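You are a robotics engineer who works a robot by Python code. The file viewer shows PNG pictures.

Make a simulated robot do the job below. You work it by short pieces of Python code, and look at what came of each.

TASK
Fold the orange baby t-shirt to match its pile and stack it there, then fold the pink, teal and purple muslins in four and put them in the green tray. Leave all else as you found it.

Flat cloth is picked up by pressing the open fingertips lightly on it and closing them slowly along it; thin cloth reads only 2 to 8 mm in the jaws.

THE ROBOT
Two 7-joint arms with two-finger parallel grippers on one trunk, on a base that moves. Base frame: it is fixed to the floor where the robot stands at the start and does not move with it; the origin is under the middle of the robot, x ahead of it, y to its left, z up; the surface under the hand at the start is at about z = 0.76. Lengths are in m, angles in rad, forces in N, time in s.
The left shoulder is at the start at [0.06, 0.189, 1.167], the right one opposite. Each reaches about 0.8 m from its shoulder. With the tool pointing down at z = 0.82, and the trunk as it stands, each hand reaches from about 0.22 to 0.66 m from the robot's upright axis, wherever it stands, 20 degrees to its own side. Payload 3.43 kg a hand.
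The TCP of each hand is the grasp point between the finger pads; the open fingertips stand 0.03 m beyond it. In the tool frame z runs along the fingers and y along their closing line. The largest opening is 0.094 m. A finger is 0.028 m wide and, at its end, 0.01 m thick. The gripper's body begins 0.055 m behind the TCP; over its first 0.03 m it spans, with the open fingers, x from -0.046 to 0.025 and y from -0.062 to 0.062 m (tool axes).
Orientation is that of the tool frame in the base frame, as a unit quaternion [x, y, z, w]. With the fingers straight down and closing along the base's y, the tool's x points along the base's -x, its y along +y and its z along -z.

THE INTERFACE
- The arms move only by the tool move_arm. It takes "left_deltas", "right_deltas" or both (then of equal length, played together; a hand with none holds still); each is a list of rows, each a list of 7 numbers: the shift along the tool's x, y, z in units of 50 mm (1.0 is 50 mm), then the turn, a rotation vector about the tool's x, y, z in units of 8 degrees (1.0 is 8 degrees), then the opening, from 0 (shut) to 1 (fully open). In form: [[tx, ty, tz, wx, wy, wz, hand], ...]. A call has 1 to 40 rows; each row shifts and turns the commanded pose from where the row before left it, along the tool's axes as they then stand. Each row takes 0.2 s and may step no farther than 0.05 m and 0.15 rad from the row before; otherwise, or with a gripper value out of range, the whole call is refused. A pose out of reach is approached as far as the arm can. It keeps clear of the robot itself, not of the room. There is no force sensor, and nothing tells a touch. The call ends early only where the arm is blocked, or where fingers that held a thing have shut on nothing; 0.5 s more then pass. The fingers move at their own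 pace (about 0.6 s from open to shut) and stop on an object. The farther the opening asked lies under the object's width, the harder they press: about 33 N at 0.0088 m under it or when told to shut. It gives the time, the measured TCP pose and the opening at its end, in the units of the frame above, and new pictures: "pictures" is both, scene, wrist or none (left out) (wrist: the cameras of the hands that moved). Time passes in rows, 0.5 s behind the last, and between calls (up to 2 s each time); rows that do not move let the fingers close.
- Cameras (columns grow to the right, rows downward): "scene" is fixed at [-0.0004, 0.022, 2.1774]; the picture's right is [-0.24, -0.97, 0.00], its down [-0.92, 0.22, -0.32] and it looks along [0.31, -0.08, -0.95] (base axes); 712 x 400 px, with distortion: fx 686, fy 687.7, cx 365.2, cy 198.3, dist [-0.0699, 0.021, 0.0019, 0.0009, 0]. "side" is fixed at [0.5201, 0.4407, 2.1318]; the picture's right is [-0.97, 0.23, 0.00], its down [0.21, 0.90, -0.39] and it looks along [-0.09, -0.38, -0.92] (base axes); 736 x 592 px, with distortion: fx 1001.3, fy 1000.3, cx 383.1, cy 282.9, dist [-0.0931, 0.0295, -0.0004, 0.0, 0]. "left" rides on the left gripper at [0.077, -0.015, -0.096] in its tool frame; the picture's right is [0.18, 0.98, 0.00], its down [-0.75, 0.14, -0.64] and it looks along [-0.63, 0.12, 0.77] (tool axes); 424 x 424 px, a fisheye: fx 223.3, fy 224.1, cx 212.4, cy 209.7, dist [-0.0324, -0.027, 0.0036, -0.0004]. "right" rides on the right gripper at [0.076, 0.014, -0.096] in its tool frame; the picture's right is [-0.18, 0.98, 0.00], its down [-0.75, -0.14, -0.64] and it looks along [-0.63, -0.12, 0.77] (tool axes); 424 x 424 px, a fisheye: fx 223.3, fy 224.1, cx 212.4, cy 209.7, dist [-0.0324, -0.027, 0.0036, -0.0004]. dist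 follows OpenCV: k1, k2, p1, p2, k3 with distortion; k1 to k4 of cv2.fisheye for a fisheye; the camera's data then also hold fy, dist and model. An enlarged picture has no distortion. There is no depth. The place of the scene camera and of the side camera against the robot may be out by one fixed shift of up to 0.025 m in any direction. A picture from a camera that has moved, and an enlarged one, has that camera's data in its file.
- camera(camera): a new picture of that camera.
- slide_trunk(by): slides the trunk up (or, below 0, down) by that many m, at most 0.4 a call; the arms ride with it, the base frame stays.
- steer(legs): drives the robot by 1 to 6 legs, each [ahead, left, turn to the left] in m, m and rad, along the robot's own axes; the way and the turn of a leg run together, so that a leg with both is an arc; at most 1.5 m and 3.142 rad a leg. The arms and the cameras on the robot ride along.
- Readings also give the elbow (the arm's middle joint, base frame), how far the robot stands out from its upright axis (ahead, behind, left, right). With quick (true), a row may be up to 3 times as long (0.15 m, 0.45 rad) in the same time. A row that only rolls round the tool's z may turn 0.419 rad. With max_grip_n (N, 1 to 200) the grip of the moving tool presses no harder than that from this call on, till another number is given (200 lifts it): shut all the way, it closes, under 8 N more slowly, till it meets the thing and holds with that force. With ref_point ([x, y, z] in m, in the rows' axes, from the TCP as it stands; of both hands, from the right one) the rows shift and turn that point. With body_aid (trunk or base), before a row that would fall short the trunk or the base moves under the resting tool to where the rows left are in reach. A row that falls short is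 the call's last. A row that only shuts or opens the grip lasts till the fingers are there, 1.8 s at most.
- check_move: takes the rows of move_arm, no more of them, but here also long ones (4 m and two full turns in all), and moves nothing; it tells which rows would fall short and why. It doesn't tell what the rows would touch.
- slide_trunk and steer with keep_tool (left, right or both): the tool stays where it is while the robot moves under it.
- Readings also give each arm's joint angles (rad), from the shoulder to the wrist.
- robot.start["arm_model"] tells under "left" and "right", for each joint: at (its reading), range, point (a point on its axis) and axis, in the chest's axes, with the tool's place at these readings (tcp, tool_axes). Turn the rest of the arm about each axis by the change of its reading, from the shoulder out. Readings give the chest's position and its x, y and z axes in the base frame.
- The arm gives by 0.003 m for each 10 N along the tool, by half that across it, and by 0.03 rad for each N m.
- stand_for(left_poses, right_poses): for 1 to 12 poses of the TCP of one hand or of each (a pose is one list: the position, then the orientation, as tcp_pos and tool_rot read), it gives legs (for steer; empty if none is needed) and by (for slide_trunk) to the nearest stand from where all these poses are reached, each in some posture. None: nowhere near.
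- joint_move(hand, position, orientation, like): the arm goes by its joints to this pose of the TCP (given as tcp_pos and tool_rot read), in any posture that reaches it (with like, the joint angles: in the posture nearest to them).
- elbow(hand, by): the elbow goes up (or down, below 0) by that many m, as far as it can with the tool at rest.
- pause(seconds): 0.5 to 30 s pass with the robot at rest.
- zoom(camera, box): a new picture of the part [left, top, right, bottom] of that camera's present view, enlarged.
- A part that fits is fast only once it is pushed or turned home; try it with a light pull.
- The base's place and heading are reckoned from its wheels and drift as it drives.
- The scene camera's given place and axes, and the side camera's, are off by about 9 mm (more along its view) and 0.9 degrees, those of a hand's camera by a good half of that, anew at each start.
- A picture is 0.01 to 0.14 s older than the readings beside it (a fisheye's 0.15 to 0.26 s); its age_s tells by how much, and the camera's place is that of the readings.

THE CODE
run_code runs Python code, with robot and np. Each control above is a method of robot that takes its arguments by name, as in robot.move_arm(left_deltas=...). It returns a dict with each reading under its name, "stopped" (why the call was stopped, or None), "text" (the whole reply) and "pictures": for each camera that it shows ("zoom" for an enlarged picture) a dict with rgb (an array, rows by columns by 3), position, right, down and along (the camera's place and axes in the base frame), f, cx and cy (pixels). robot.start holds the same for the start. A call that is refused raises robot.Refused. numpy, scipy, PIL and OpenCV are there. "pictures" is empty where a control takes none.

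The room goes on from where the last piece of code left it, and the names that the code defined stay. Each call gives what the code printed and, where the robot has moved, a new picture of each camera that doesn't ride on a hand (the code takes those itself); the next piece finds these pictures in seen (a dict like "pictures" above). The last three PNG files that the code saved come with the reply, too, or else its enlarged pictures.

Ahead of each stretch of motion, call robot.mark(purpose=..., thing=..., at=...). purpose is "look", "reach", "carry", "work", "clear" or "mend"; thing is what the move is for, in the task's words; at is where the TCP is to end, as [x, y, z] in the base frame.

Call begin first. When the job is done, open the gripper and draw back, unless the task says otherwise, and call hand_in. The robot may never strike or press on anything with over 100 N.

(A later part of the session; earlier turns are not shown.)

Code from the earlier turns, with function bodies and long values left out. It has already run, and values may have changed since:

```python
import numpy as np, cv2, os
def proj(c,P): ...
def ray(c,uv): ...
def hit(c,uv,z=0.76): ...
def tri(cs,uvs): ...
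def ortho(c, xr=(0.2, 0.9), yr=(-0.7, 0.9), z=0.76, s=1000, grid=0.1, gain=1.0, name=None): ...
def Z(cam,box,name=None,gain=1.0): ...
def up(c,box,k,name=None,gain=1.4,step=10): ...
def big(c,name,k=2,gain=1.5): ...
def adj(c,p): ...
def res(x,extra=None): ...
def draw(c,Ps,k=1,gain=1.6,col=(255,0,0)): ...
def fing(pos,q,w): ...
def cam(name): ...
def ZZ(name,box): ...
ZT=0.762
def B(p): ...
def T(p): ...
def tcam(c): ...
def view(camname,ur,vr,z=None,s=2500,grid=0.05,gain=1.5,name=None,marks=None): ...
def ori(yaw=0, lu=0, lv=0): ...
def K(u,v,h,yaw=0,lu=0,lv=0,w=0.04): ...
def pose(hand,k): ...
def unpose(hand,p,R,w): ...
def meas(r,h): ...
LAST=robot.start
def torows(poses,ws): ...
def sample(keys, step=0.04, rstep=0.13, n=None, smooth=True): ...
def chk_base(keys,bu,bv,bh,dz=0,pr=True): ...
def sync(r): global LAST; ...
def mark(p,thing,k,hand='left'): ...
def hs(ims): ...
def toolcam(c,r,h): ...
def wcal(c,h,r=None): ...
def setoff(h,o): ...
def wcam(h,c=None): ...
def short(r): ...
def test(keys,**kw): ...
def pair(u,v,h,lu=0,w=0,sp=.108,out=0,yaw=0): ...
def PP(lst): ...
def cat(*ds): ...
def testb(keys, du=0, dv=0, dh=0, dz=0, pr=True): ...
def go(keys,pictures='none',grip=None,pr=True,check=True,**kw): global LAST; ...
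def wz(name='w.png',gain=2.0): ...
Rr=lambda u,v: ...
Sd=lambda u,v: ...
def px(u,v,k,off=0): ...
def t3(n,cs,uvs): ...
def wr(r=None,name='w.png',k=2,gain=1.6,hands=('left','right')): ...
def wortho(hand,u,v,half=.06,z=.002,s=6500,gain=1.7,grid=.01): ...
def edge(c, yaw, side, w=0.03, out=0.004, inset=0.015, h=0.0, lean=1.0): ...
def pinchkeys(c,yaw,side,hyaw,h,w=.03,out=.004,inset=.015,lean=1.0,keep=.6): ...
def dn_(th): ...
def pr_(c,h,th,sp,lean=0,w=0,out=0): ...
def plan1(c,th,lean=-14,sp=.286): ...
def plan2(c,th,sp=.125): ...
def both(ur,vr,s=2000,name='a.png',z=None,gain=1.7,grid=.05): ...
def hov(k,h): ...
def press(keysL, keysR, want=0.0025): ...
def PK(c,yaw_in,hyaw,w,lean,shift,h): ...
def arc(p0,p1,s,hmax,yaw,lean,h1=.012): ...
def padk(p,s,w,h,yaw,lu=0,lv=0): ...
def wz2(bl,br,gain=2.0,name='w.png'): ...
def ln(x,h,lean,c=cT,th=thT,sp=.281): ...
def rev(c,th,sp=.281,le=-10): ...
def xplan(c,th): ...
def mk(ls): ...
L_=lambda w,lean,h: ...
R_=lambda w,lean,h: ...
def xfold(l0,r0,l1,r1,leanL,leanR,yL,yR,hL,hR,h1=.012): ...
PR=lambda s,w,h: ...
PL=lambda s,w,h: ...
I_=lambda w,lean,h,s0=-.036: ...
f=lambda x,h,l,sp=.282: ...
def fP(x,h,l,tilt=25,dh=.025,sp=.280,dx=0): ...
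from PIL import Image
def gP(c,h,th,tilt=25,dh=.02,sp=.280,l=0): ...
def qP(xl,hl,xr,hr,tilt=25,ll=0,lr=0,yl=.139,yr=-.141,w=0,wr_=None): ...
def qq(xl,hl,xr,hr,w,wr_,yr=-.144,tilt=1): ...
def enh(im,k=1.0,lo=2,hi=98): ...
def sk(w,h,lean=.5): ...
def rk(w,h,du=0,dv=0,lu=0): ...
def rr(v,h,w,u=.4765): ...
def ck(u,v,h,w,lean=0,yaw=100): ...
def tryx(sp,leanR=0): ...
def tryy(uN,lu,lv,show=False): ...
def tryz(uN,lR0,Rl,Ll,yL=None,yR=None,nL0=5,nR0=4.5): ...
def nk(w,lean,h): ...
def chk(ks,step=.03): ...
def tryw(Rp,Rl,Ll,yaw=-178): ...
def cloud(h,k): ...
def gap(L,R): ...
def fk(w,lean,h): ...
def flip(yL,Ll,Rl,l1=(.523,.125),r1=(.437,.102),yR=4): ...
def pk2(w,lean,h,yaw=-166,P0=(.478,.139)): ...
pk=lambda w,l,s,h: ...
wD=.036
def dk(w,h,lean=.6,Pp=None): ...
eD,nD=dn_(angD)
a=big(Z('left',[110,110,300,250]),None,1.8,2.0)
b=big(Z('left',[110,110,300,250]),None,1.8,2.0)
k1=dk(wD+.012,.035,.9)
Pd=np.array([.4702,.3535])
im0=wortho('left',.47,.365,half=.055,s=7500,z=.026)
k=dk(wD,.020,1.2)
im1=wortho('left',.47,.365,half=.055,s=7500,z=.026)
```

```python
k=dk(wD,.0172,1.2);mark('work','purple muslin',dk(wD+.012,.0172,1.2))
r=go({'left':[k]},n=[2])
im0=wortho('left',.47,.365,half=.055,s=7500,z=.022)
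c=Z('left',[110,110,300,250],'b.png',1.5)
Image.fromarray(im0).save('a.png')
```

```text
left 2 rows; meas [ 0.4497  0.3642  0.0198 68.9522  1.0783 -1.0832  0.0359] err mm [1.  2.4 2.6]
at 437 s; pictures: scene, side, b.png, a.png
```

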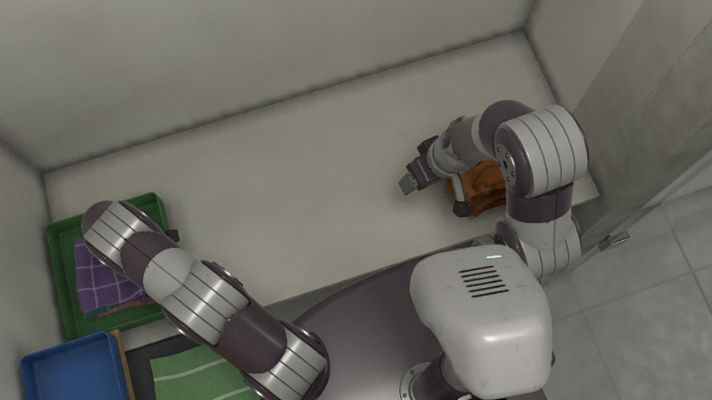

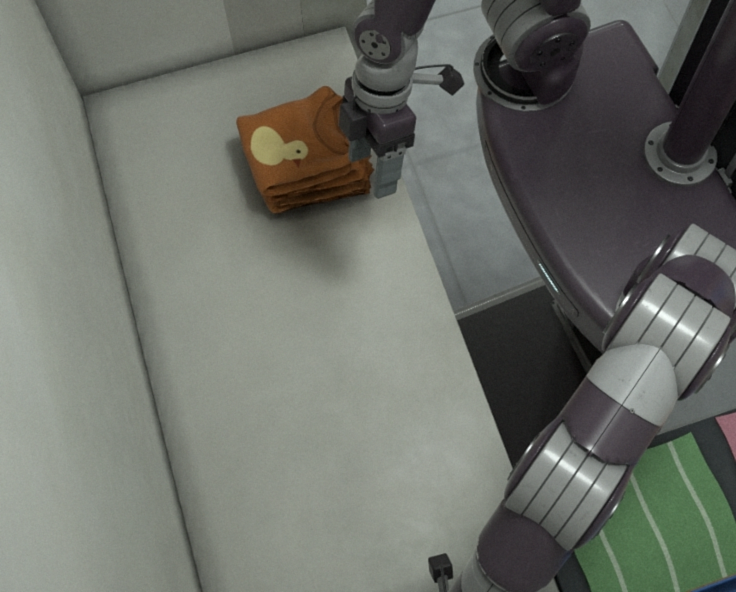

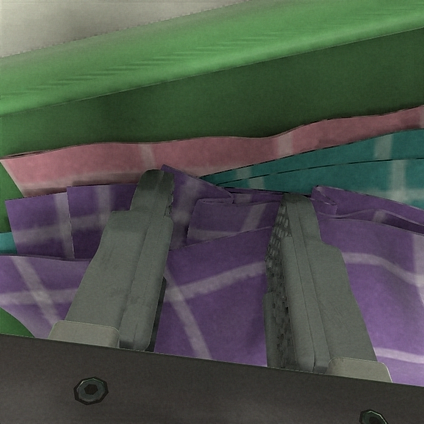

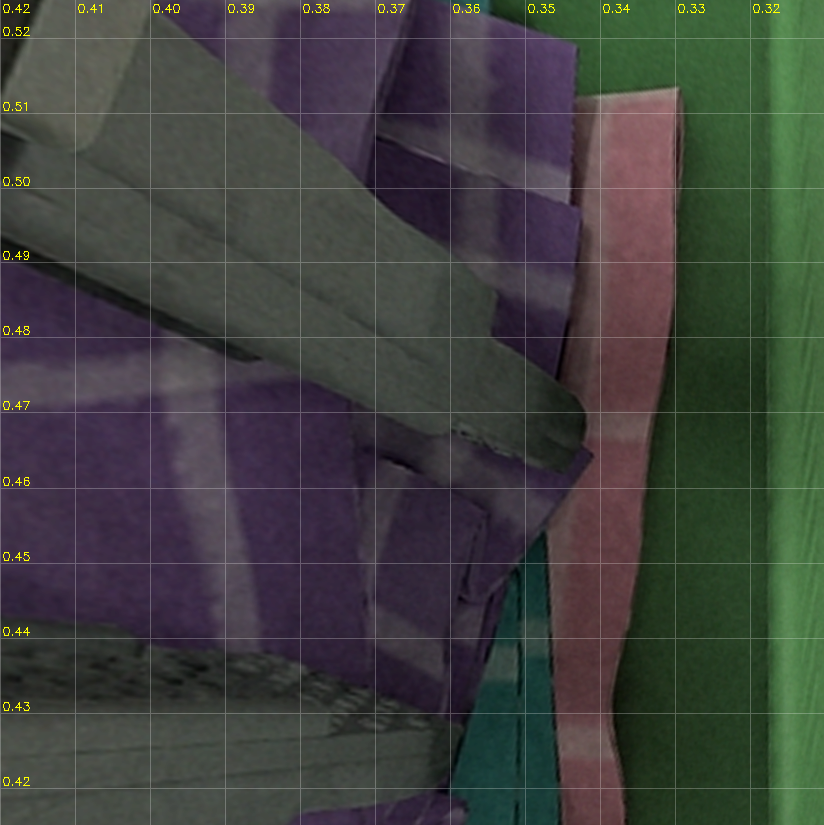

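```python
k=dk(wD,.0152,1.2);mark('work','purple muslin',dk(wD+.012,.0152,1.2))
r=go({'left':[k]},n=[1])
e=(meas(r,'left')-k)[2];print(e)
im0=wortho('left',.47,.365,half=.055,s=7500,z=.02)
if e<.0045:
    r=go({'left':[dk(wD+.012,.0152,1.2)]},n=[3])
im1=wortho('left',.47,.365,half=.055,s=7500,z=.02)
Image.fromarray(np.hstack([im0,im1])).save('a.png')
c=Z('left',[110,110,300,250],'b.png',1.5)
```

```text
left 1 rows; meas [ 0.4502  0.364   0.019  68.9522  1.2361 -1.12    0.0359] err mm [1.5 2.2 3.8]
0.003812712054965908
left 3 rows; meas [ 0.4545  0.3615  0.0184 68.8608  1.2964 -1.219   0.0476] err mm [0.2 1.9 3.2]
at 439 s; pictures: scene, side, a.png, b.png
```

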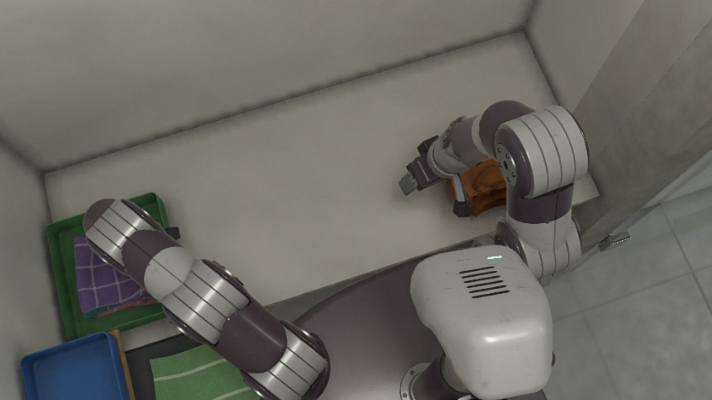

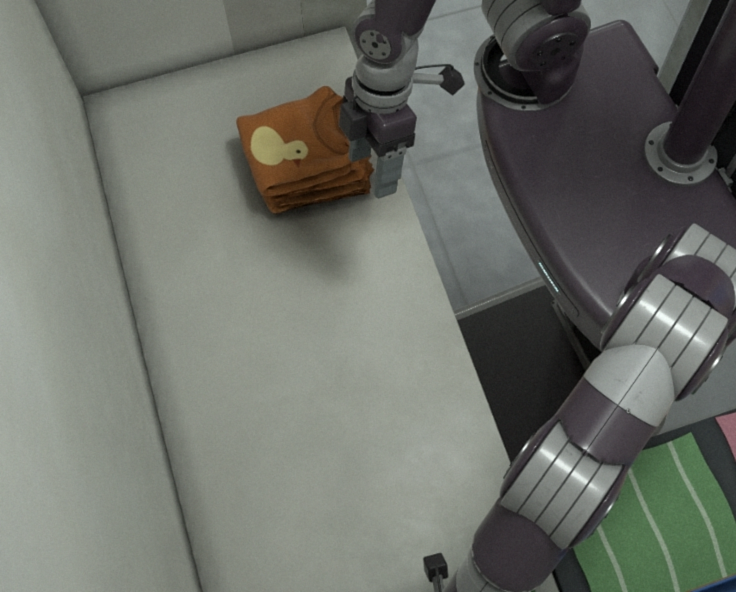

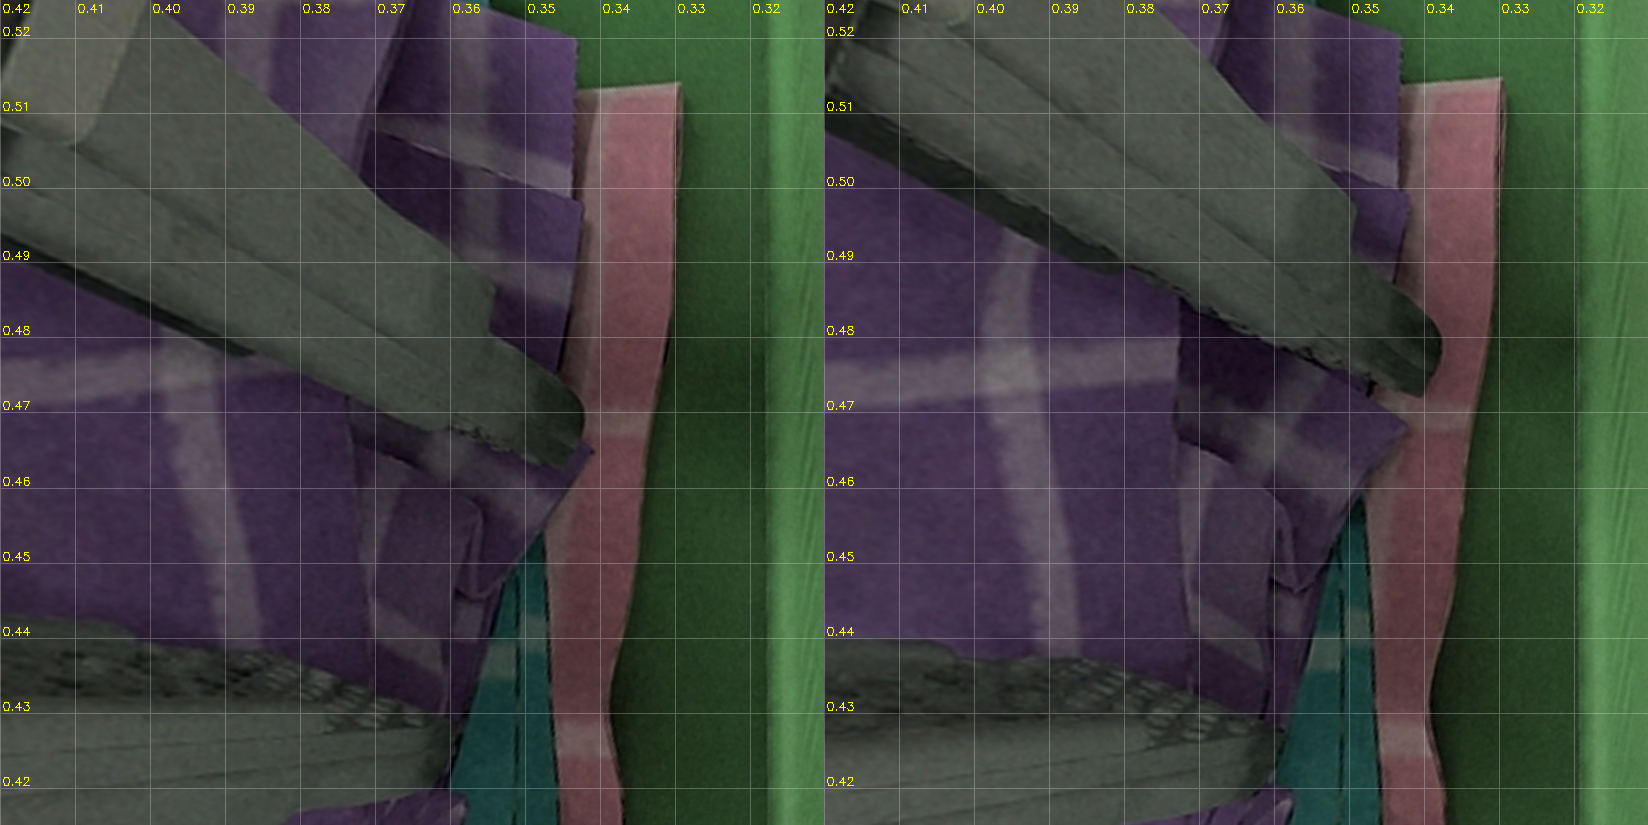

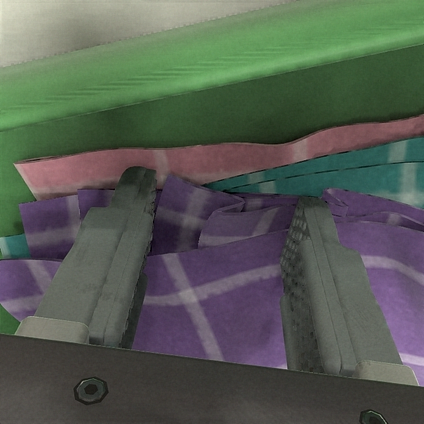

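```python
from scipy.spatial.transform import Rotation as Rot
def tips(k):
    p,R=pose('left',k)[:2]
    R=R.as_matrix() if hasattr(R,'as_matrix') else np.array(R)
    out=[]
    for s in(1,-1):
        q=np.array(p)+R@np.array([0,s*(k[6]/2+.005),.03]);out.append(q)
    return np.array(out)
for l in(1.2,6):
    t=tips(dk(.032,.014,l));print(l,t,t[:,2]-ZT)
print(B([[.47,.3535,ZT]]))
```

```text
1.2 [[0.3972 0.4046 0.7754]
 [0.4376 0.3932 0.7746]] [0.0134 0.0126]
6 [[0.3973 0.4046 0.7772]
 [0.4375 0.3932 0.7728]] [0.0152 0.0108]
[[0.436  0.3946 0.762 ]]
at 439 s; pictures: none, as the robot has not moved
```

```python
wE=.0325
ks=[dk(.048,.033,3),dk(wE,.033,6),dk(wE,.024,6),dk(wE,.0155,6)]
mark('mend','purple muslin',ks[-1])
r=go({'left':ks},n=[2,2,1,2])
im0=wortho('left',.47,.365,half=.055,s=7500,z=.02)
Image.fromarray(im0).save('a.png')
c=Z('left',[110,110,300,250],'b.png',1.5)
```

```text
left 7 rows; meas [ 0.4487  0.3648  0.0191 68.8383  5.436  -3.1054  0.0328] err mm [1.6 2.5 3.6]
at 441 s; pictures: scene, side, a.png, b.png
```

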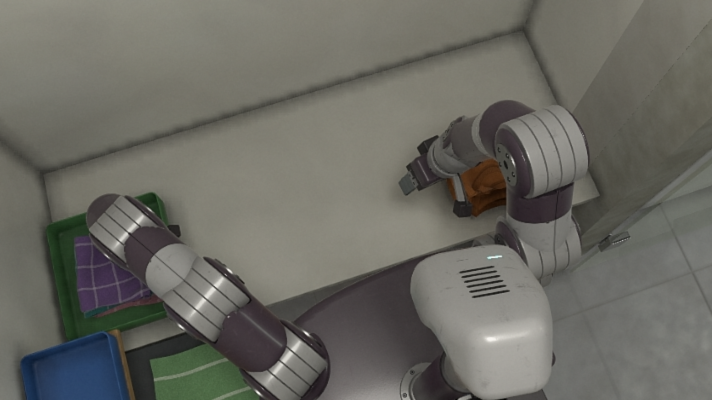

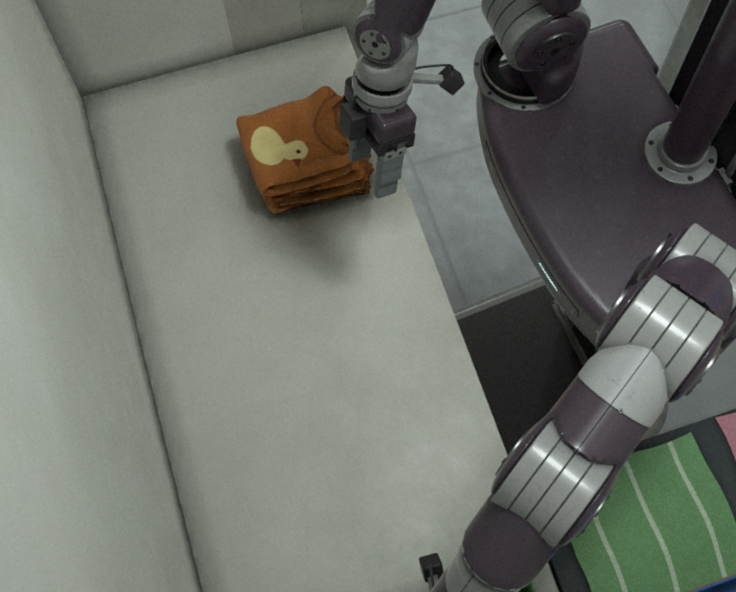

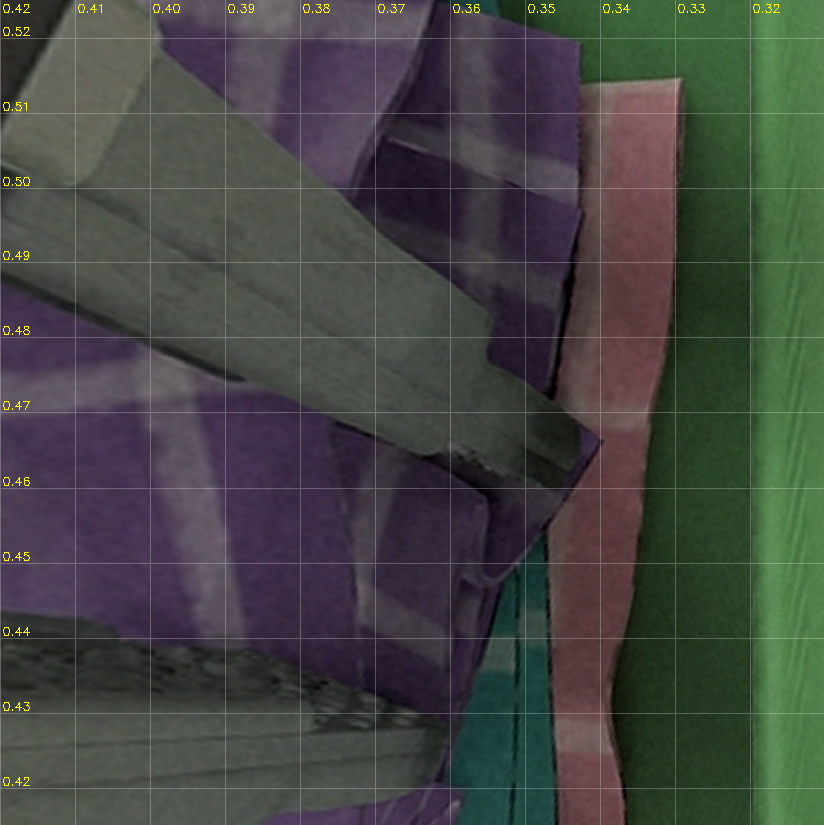

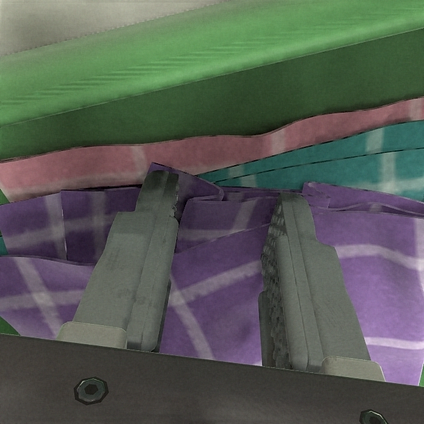

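```python
k=dk(wE+.012,.0152,6);mark('work','purple muslin',k)
r=go({'left':[k]},n=[4])
im1=wortho('left',.47,.365,half=.055,s=7500,z=.02)
Image.fromarray(np.hstack([im0,im1])).save('a.png')
c=Z('left',[110,110,300,250],'b.png',1.5)
```

```text
left 4 rows; meas [ 0.4527  0.3622  0.0189 68.9991  5.6124 -2.7218  0.0441] err mm [-0.   2.   3.7]
at 443 s; pictures: scene, side, a.png, b.png
```

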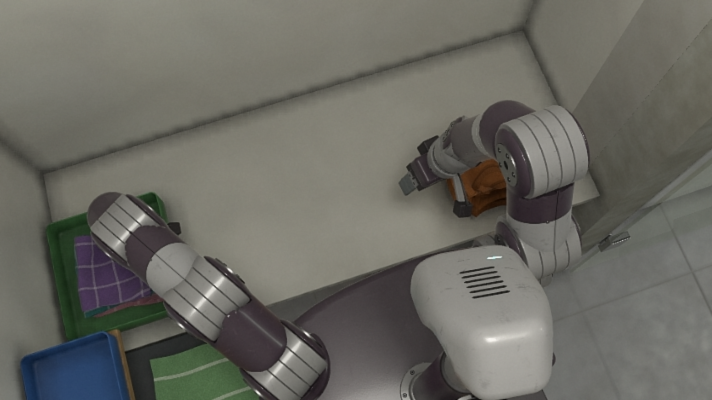

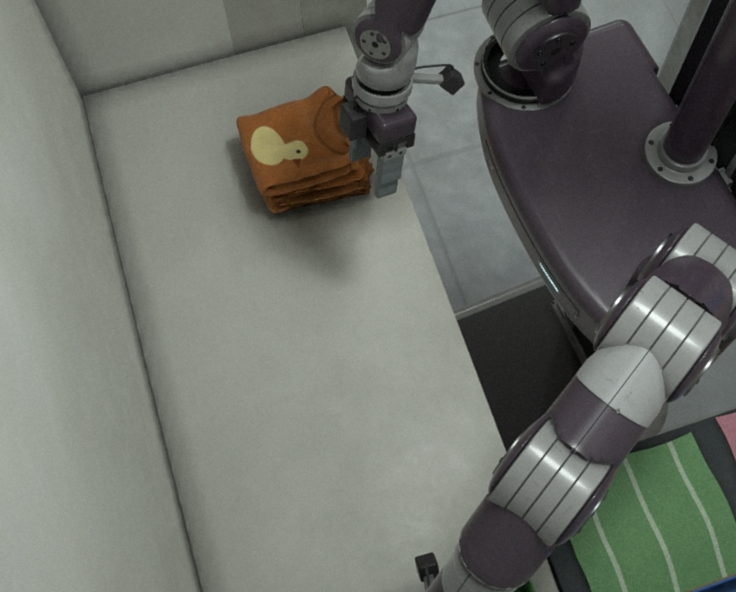

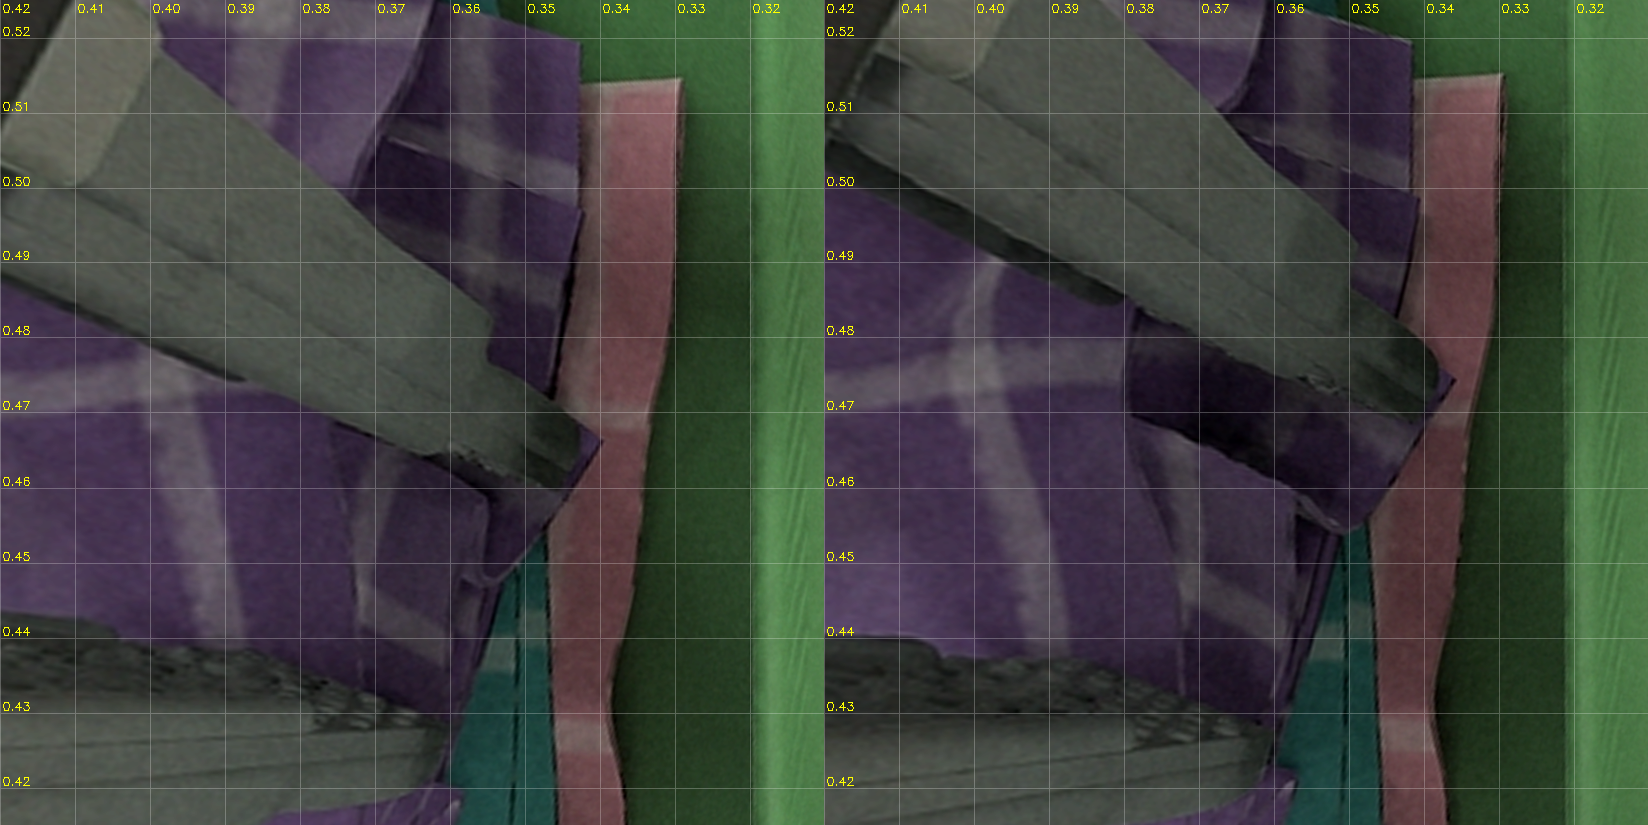

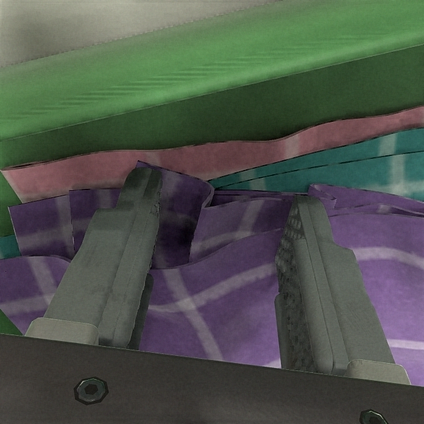

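```python
k=dk(wE+.027,.0156,6);mark('work','purple muslin',k)
r=go({'left':[k]},n=[5])
im2=wortho('left',.48,.365,half=.065,s=6500,z=.02)
Image.fromarray(im2).save('a.png')
c=Z('left',[80,100,320,270],'b.png',1.5)
```

```text
left 5 rows; meas [ 0.4599  0.3598  0.0188 68.9299  5.6666 -2.8203  0.0593] err mm [0.2 2.3 3.2]
at 444 s; pictures: scene, side, a.png, b.png
```

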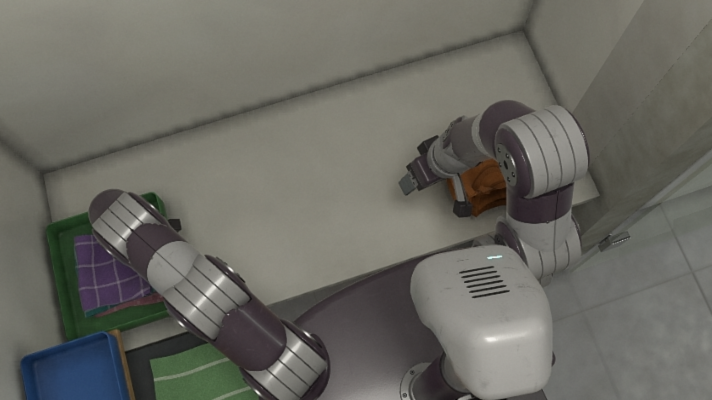

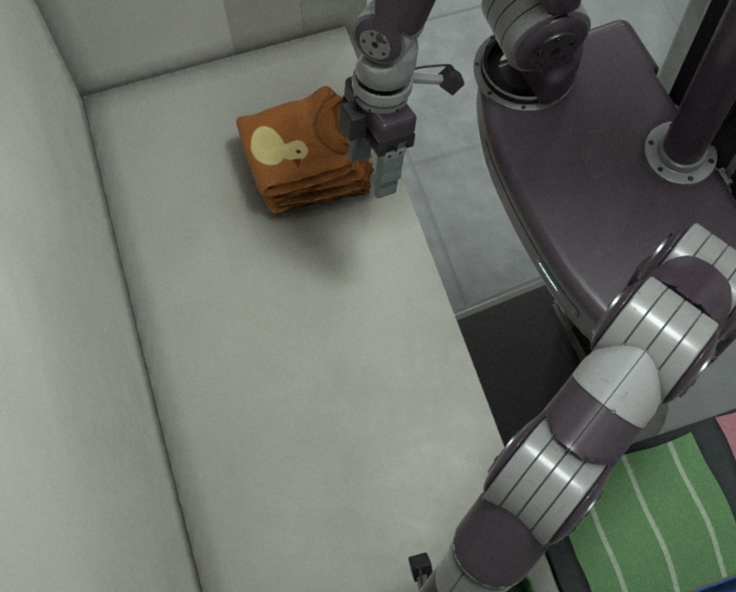

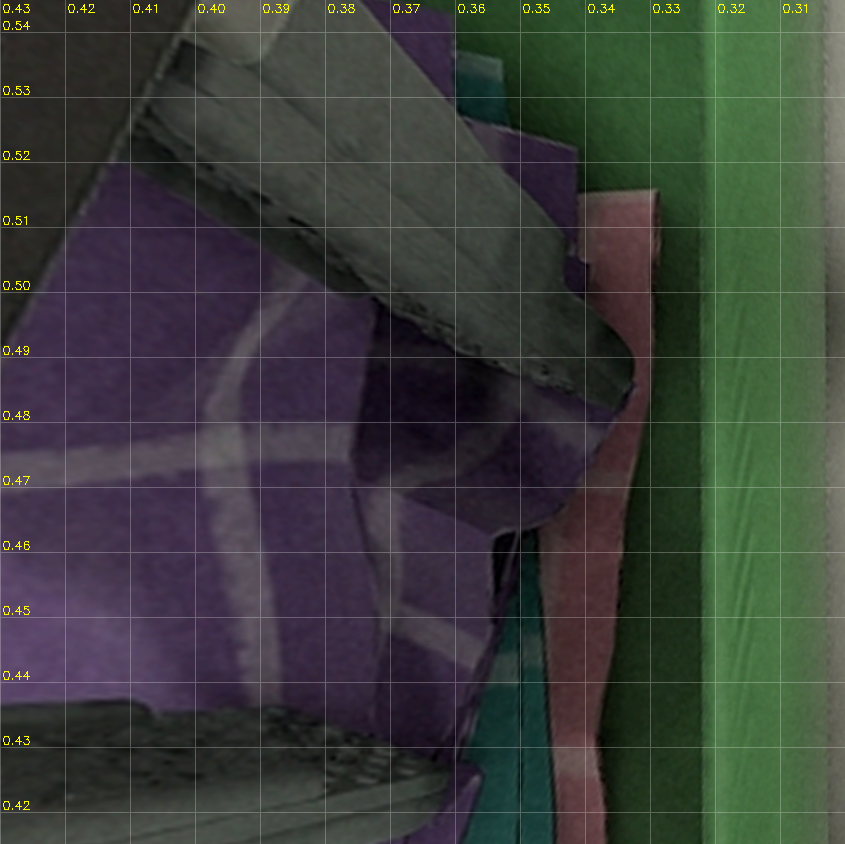

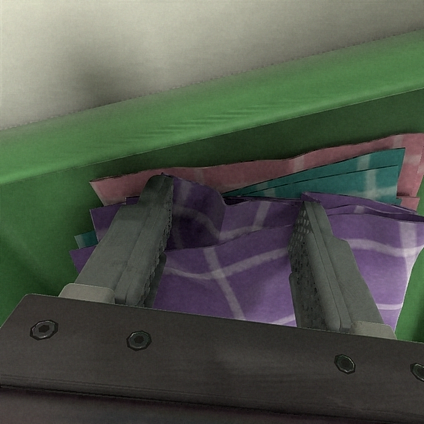

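```python
Pp0=Pd-(wD+.01)*eD
def dk2(w,h,ang,lean=6):
    e=np.array([np.cos(np.radians(ang)),np.sin(np.radians(ang))])
    return K(*(Pp0+(w/2+.005)*e),h,ang+90,*(lean*e),w)
k=dk2(.072,.0156,-17);mark('work','purple muslin',k)
r=go({'left':[k]},n=[4])
im3=wortho('left',.48,.365,half=.065,s=6500,z=.02)
Image.fromarray(np.hstack([im2,im3])).save('a.png')
c=Z('left',[80,100,320,270],'b.png',1.5)
```

```text
left 4 rows; meas [ 0.4671  0.3599  0.0188 72.765   5.7605 -2.2171  0.0714] err mm [0.6 1.9 3.2]
at 445 s; pictures: scene, side, a.png, b.png
```

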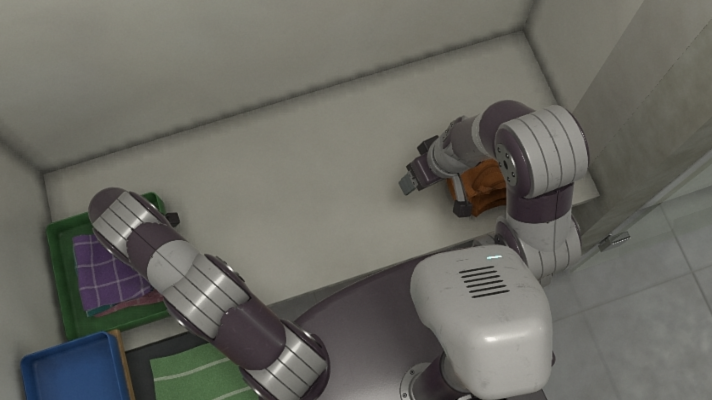

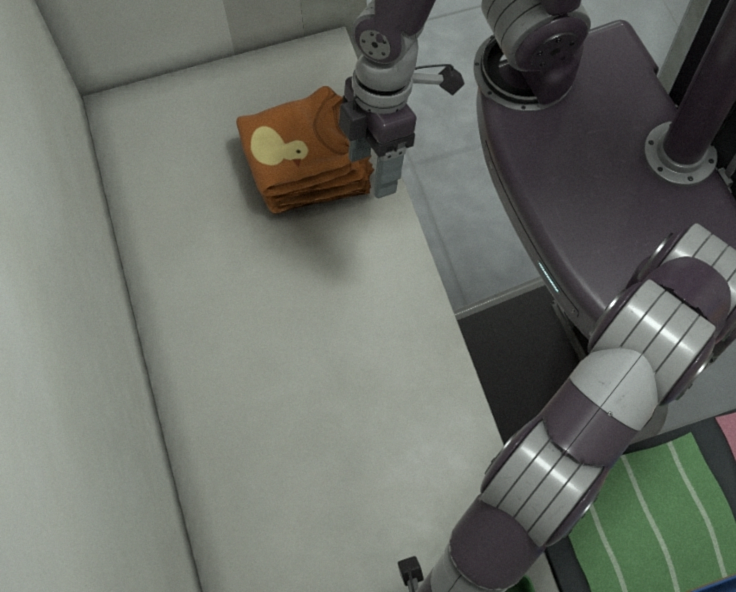

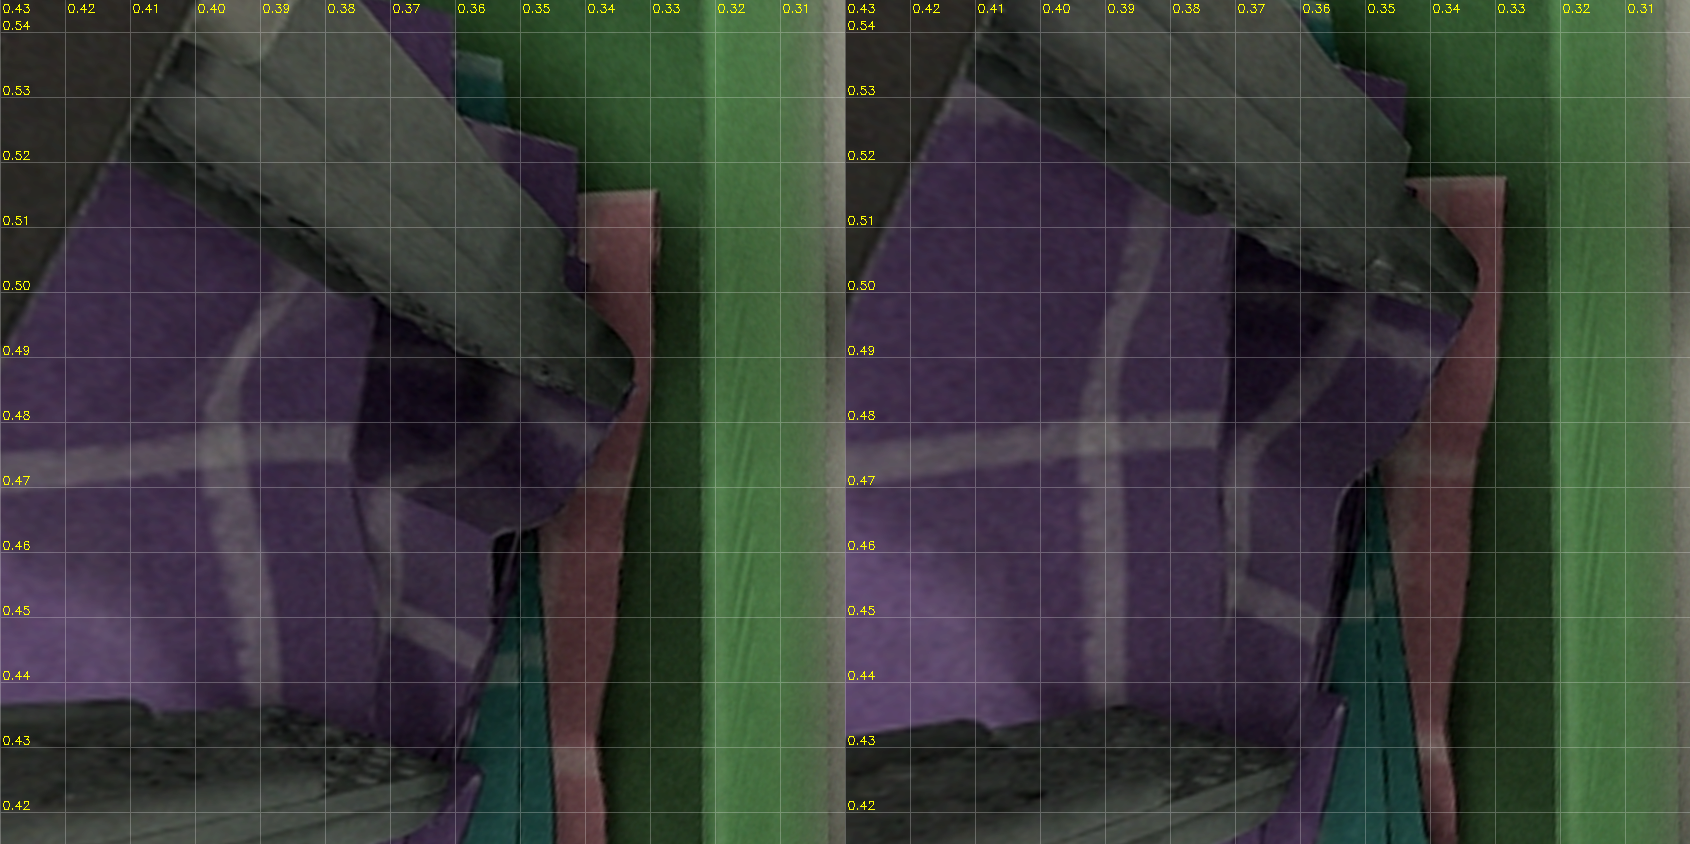

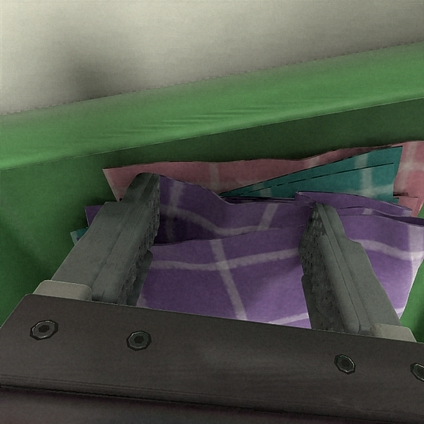

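```python
k1=dk2(.072,.04,-17,5);k2=dk2(.072,.115,-17,0);k2[3]=62;k2[0]-=.005
mark('clear','purple muslin',k2)
r=go({'left':[k1,k2]},n=[2,3])
im=wortho('left',.46,.42,half=.14,s=3300,z=.026,grid=.02)
Image.fromarray(im).save('a.png')
c=Z('left',[40,20,384,300],'b.png',1.5)
```

```text
left 5 rows; meas [ 0.4627  0.3592  0.1168 61.7032 -0.3421 -0.5743  0.0718] err mm [1.2 1.2 1.8]
at 447 s; pictures: scene, side, a.png, b.png
```

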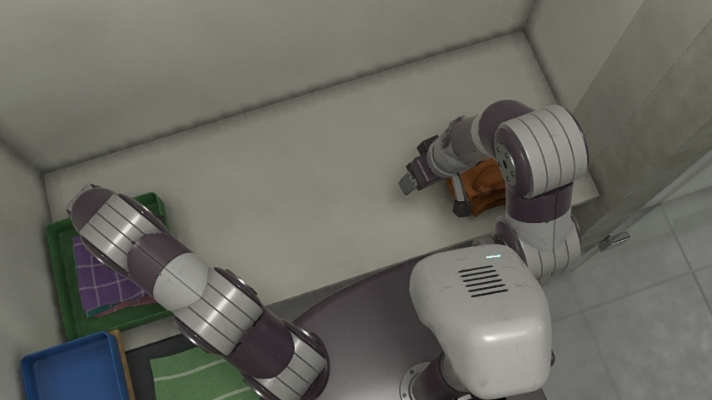

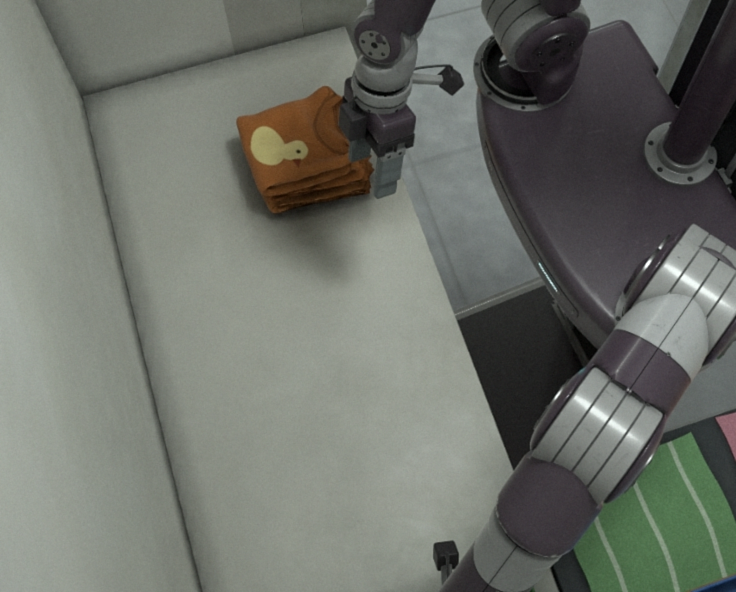

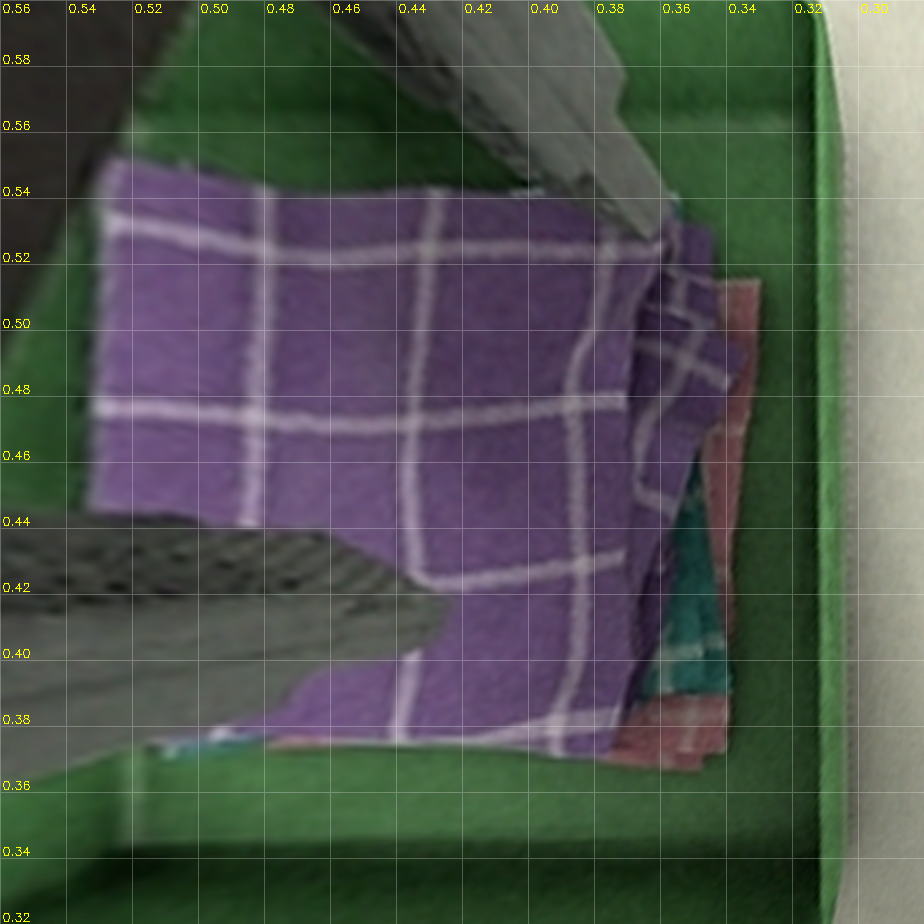

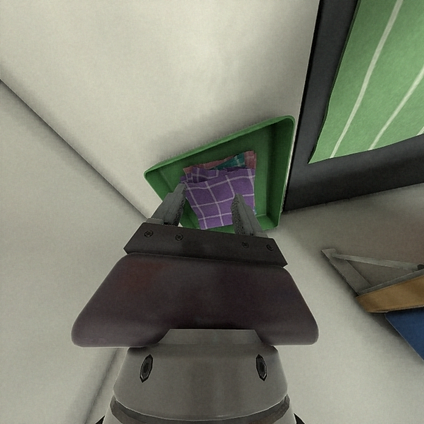

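```python
c=Z('left',[165,145,265,245],'b.png',1.7)
ks=[K(.44,.31,.185,25,0,-3,.066),K(.38,.15,.24,-8,0,0,.06)]
mark('clear','purple muslin',ks[-1])
r=go({'left':ks})
im,_=view('scene',(.30,.62),(.28,.58),s=3000,gain=1.9,z=ZT+.03)
Image.fromarray(im).save('a.png')
c=Z('side',[215,70,395,230],'c.png',1.6)
```

```text
left 10 rows; meas [ 0.381   0.1498  0.2391 -8.2932 -0.0673 -0.5688  0.0597] err mm [ 1.  -0.2 -0.9]
at 450 s; pictures: scene, side, b.png, a.png, c.png
```

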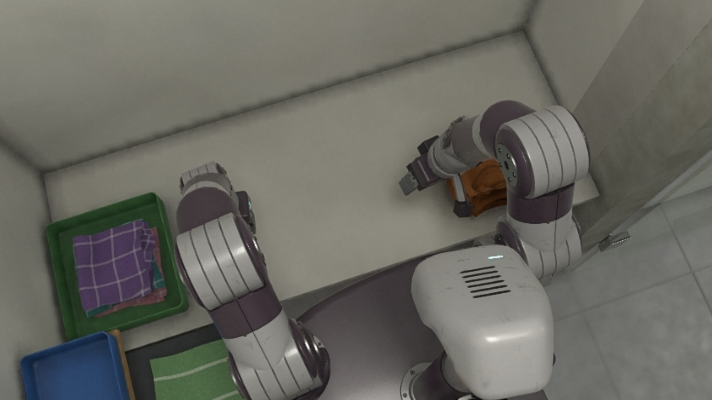

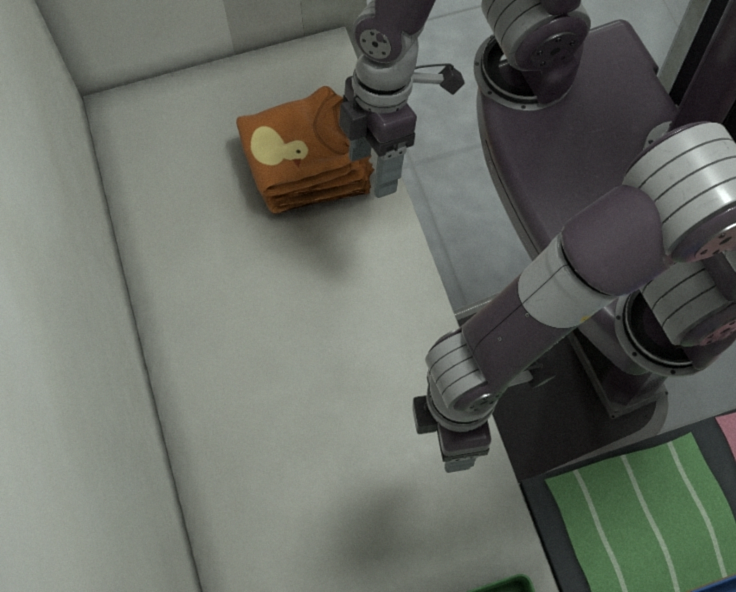

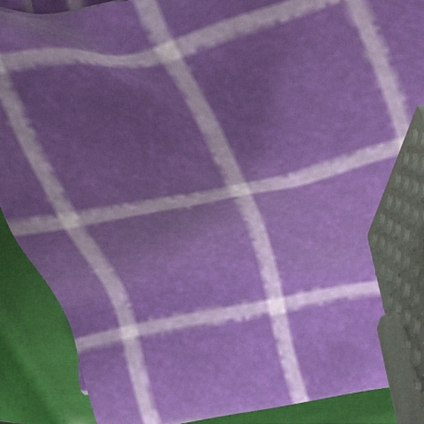

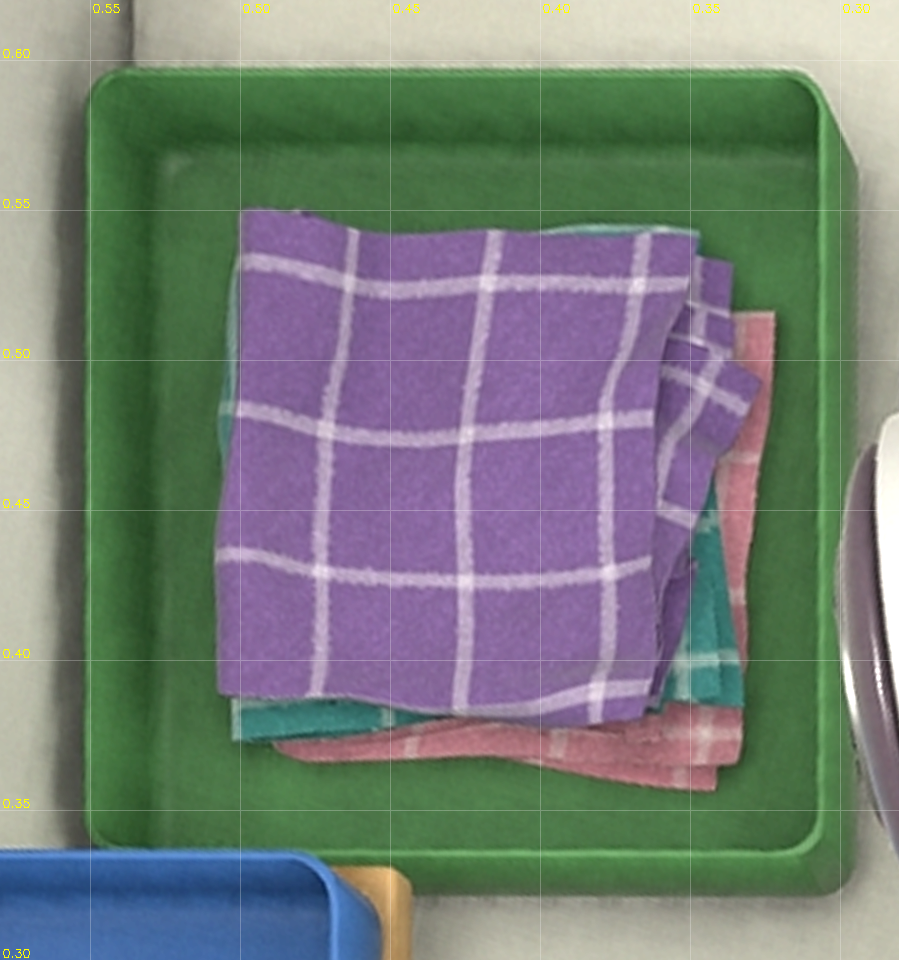

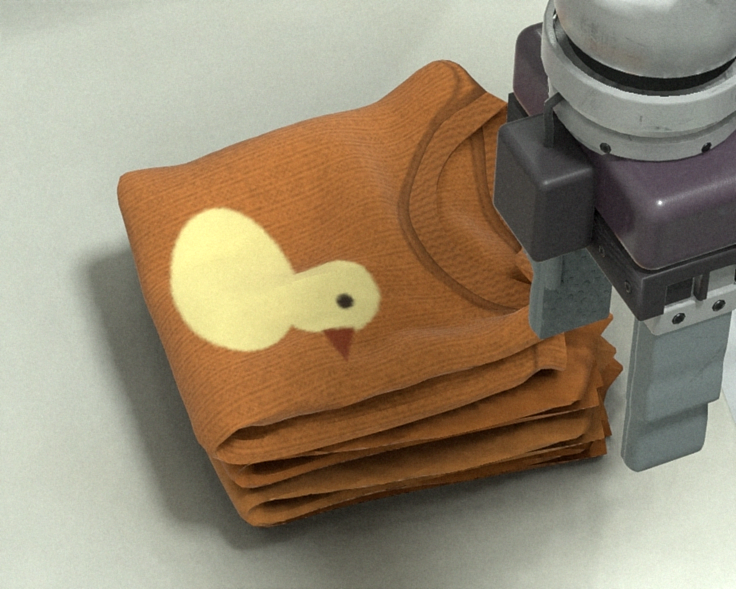

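```python
p=robot.start['pictures']
a=np.vstack([p['scene']['rgb'],robot.camera(camera='scene')['pictures']['scene']['rgb']])
Image.fromarray(np.clip(a*1.5,0,255).astype(np.uint8)).resize((1068,1200)).save('a.png')
if 'side' in p:
    b=np.hstack([p['side']['rgb'],robot.camera(camera='side')['pictures']['side']['rgb']])
    Image.fromarray(np.clip(b*1.4,0,255).astype(np.uint8)).save('b.png')
print(LAST['text'])
```

```text
t: 450.0
left_tcp_pos: [0.3711, 0.1809, 1.0301]
left_tool_rot: [0.027, 1.0, 0.005, 0.0]
left_grip_width: 0.0597
left_joint angles: [0.026, -0.099, 0.625, 2.032, -0.017, 0.583, -0.246]
left_elbow: [0.1961, 0.1419, 1.4421]
right_tcp_pos: [0.3836, -0.1772, 1.0282]
right_tool_rot: [-0.132, 0.983, 0.101, 0.079]
right_grip_width: 0.0585
right_joint angles: [0.04, -0.045, 0.272, 2.569, 0.843, 0.271, -0.934]
right_elbow: [0.233, -0.24, 1.47]
left joints allow a turn about the tool's z of: [2.618, -3.142]
trunk travel left (down, up): [-0.736, 0.254]
robot x, y, heading: [0.0795, -0.0735, 0.178]
stands out: [0.38, 0.26, 0.26, 0.26]
chest position: [0.0797, -0.0732, 1.1639]
chest axes: [[0.9839, 0.1788, -0.0007], [-0.1788, 0.9839, -0.0001], [0.0007, 0.0002, 1.0]]
at 450 s; pictures: a.png, b.png
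```

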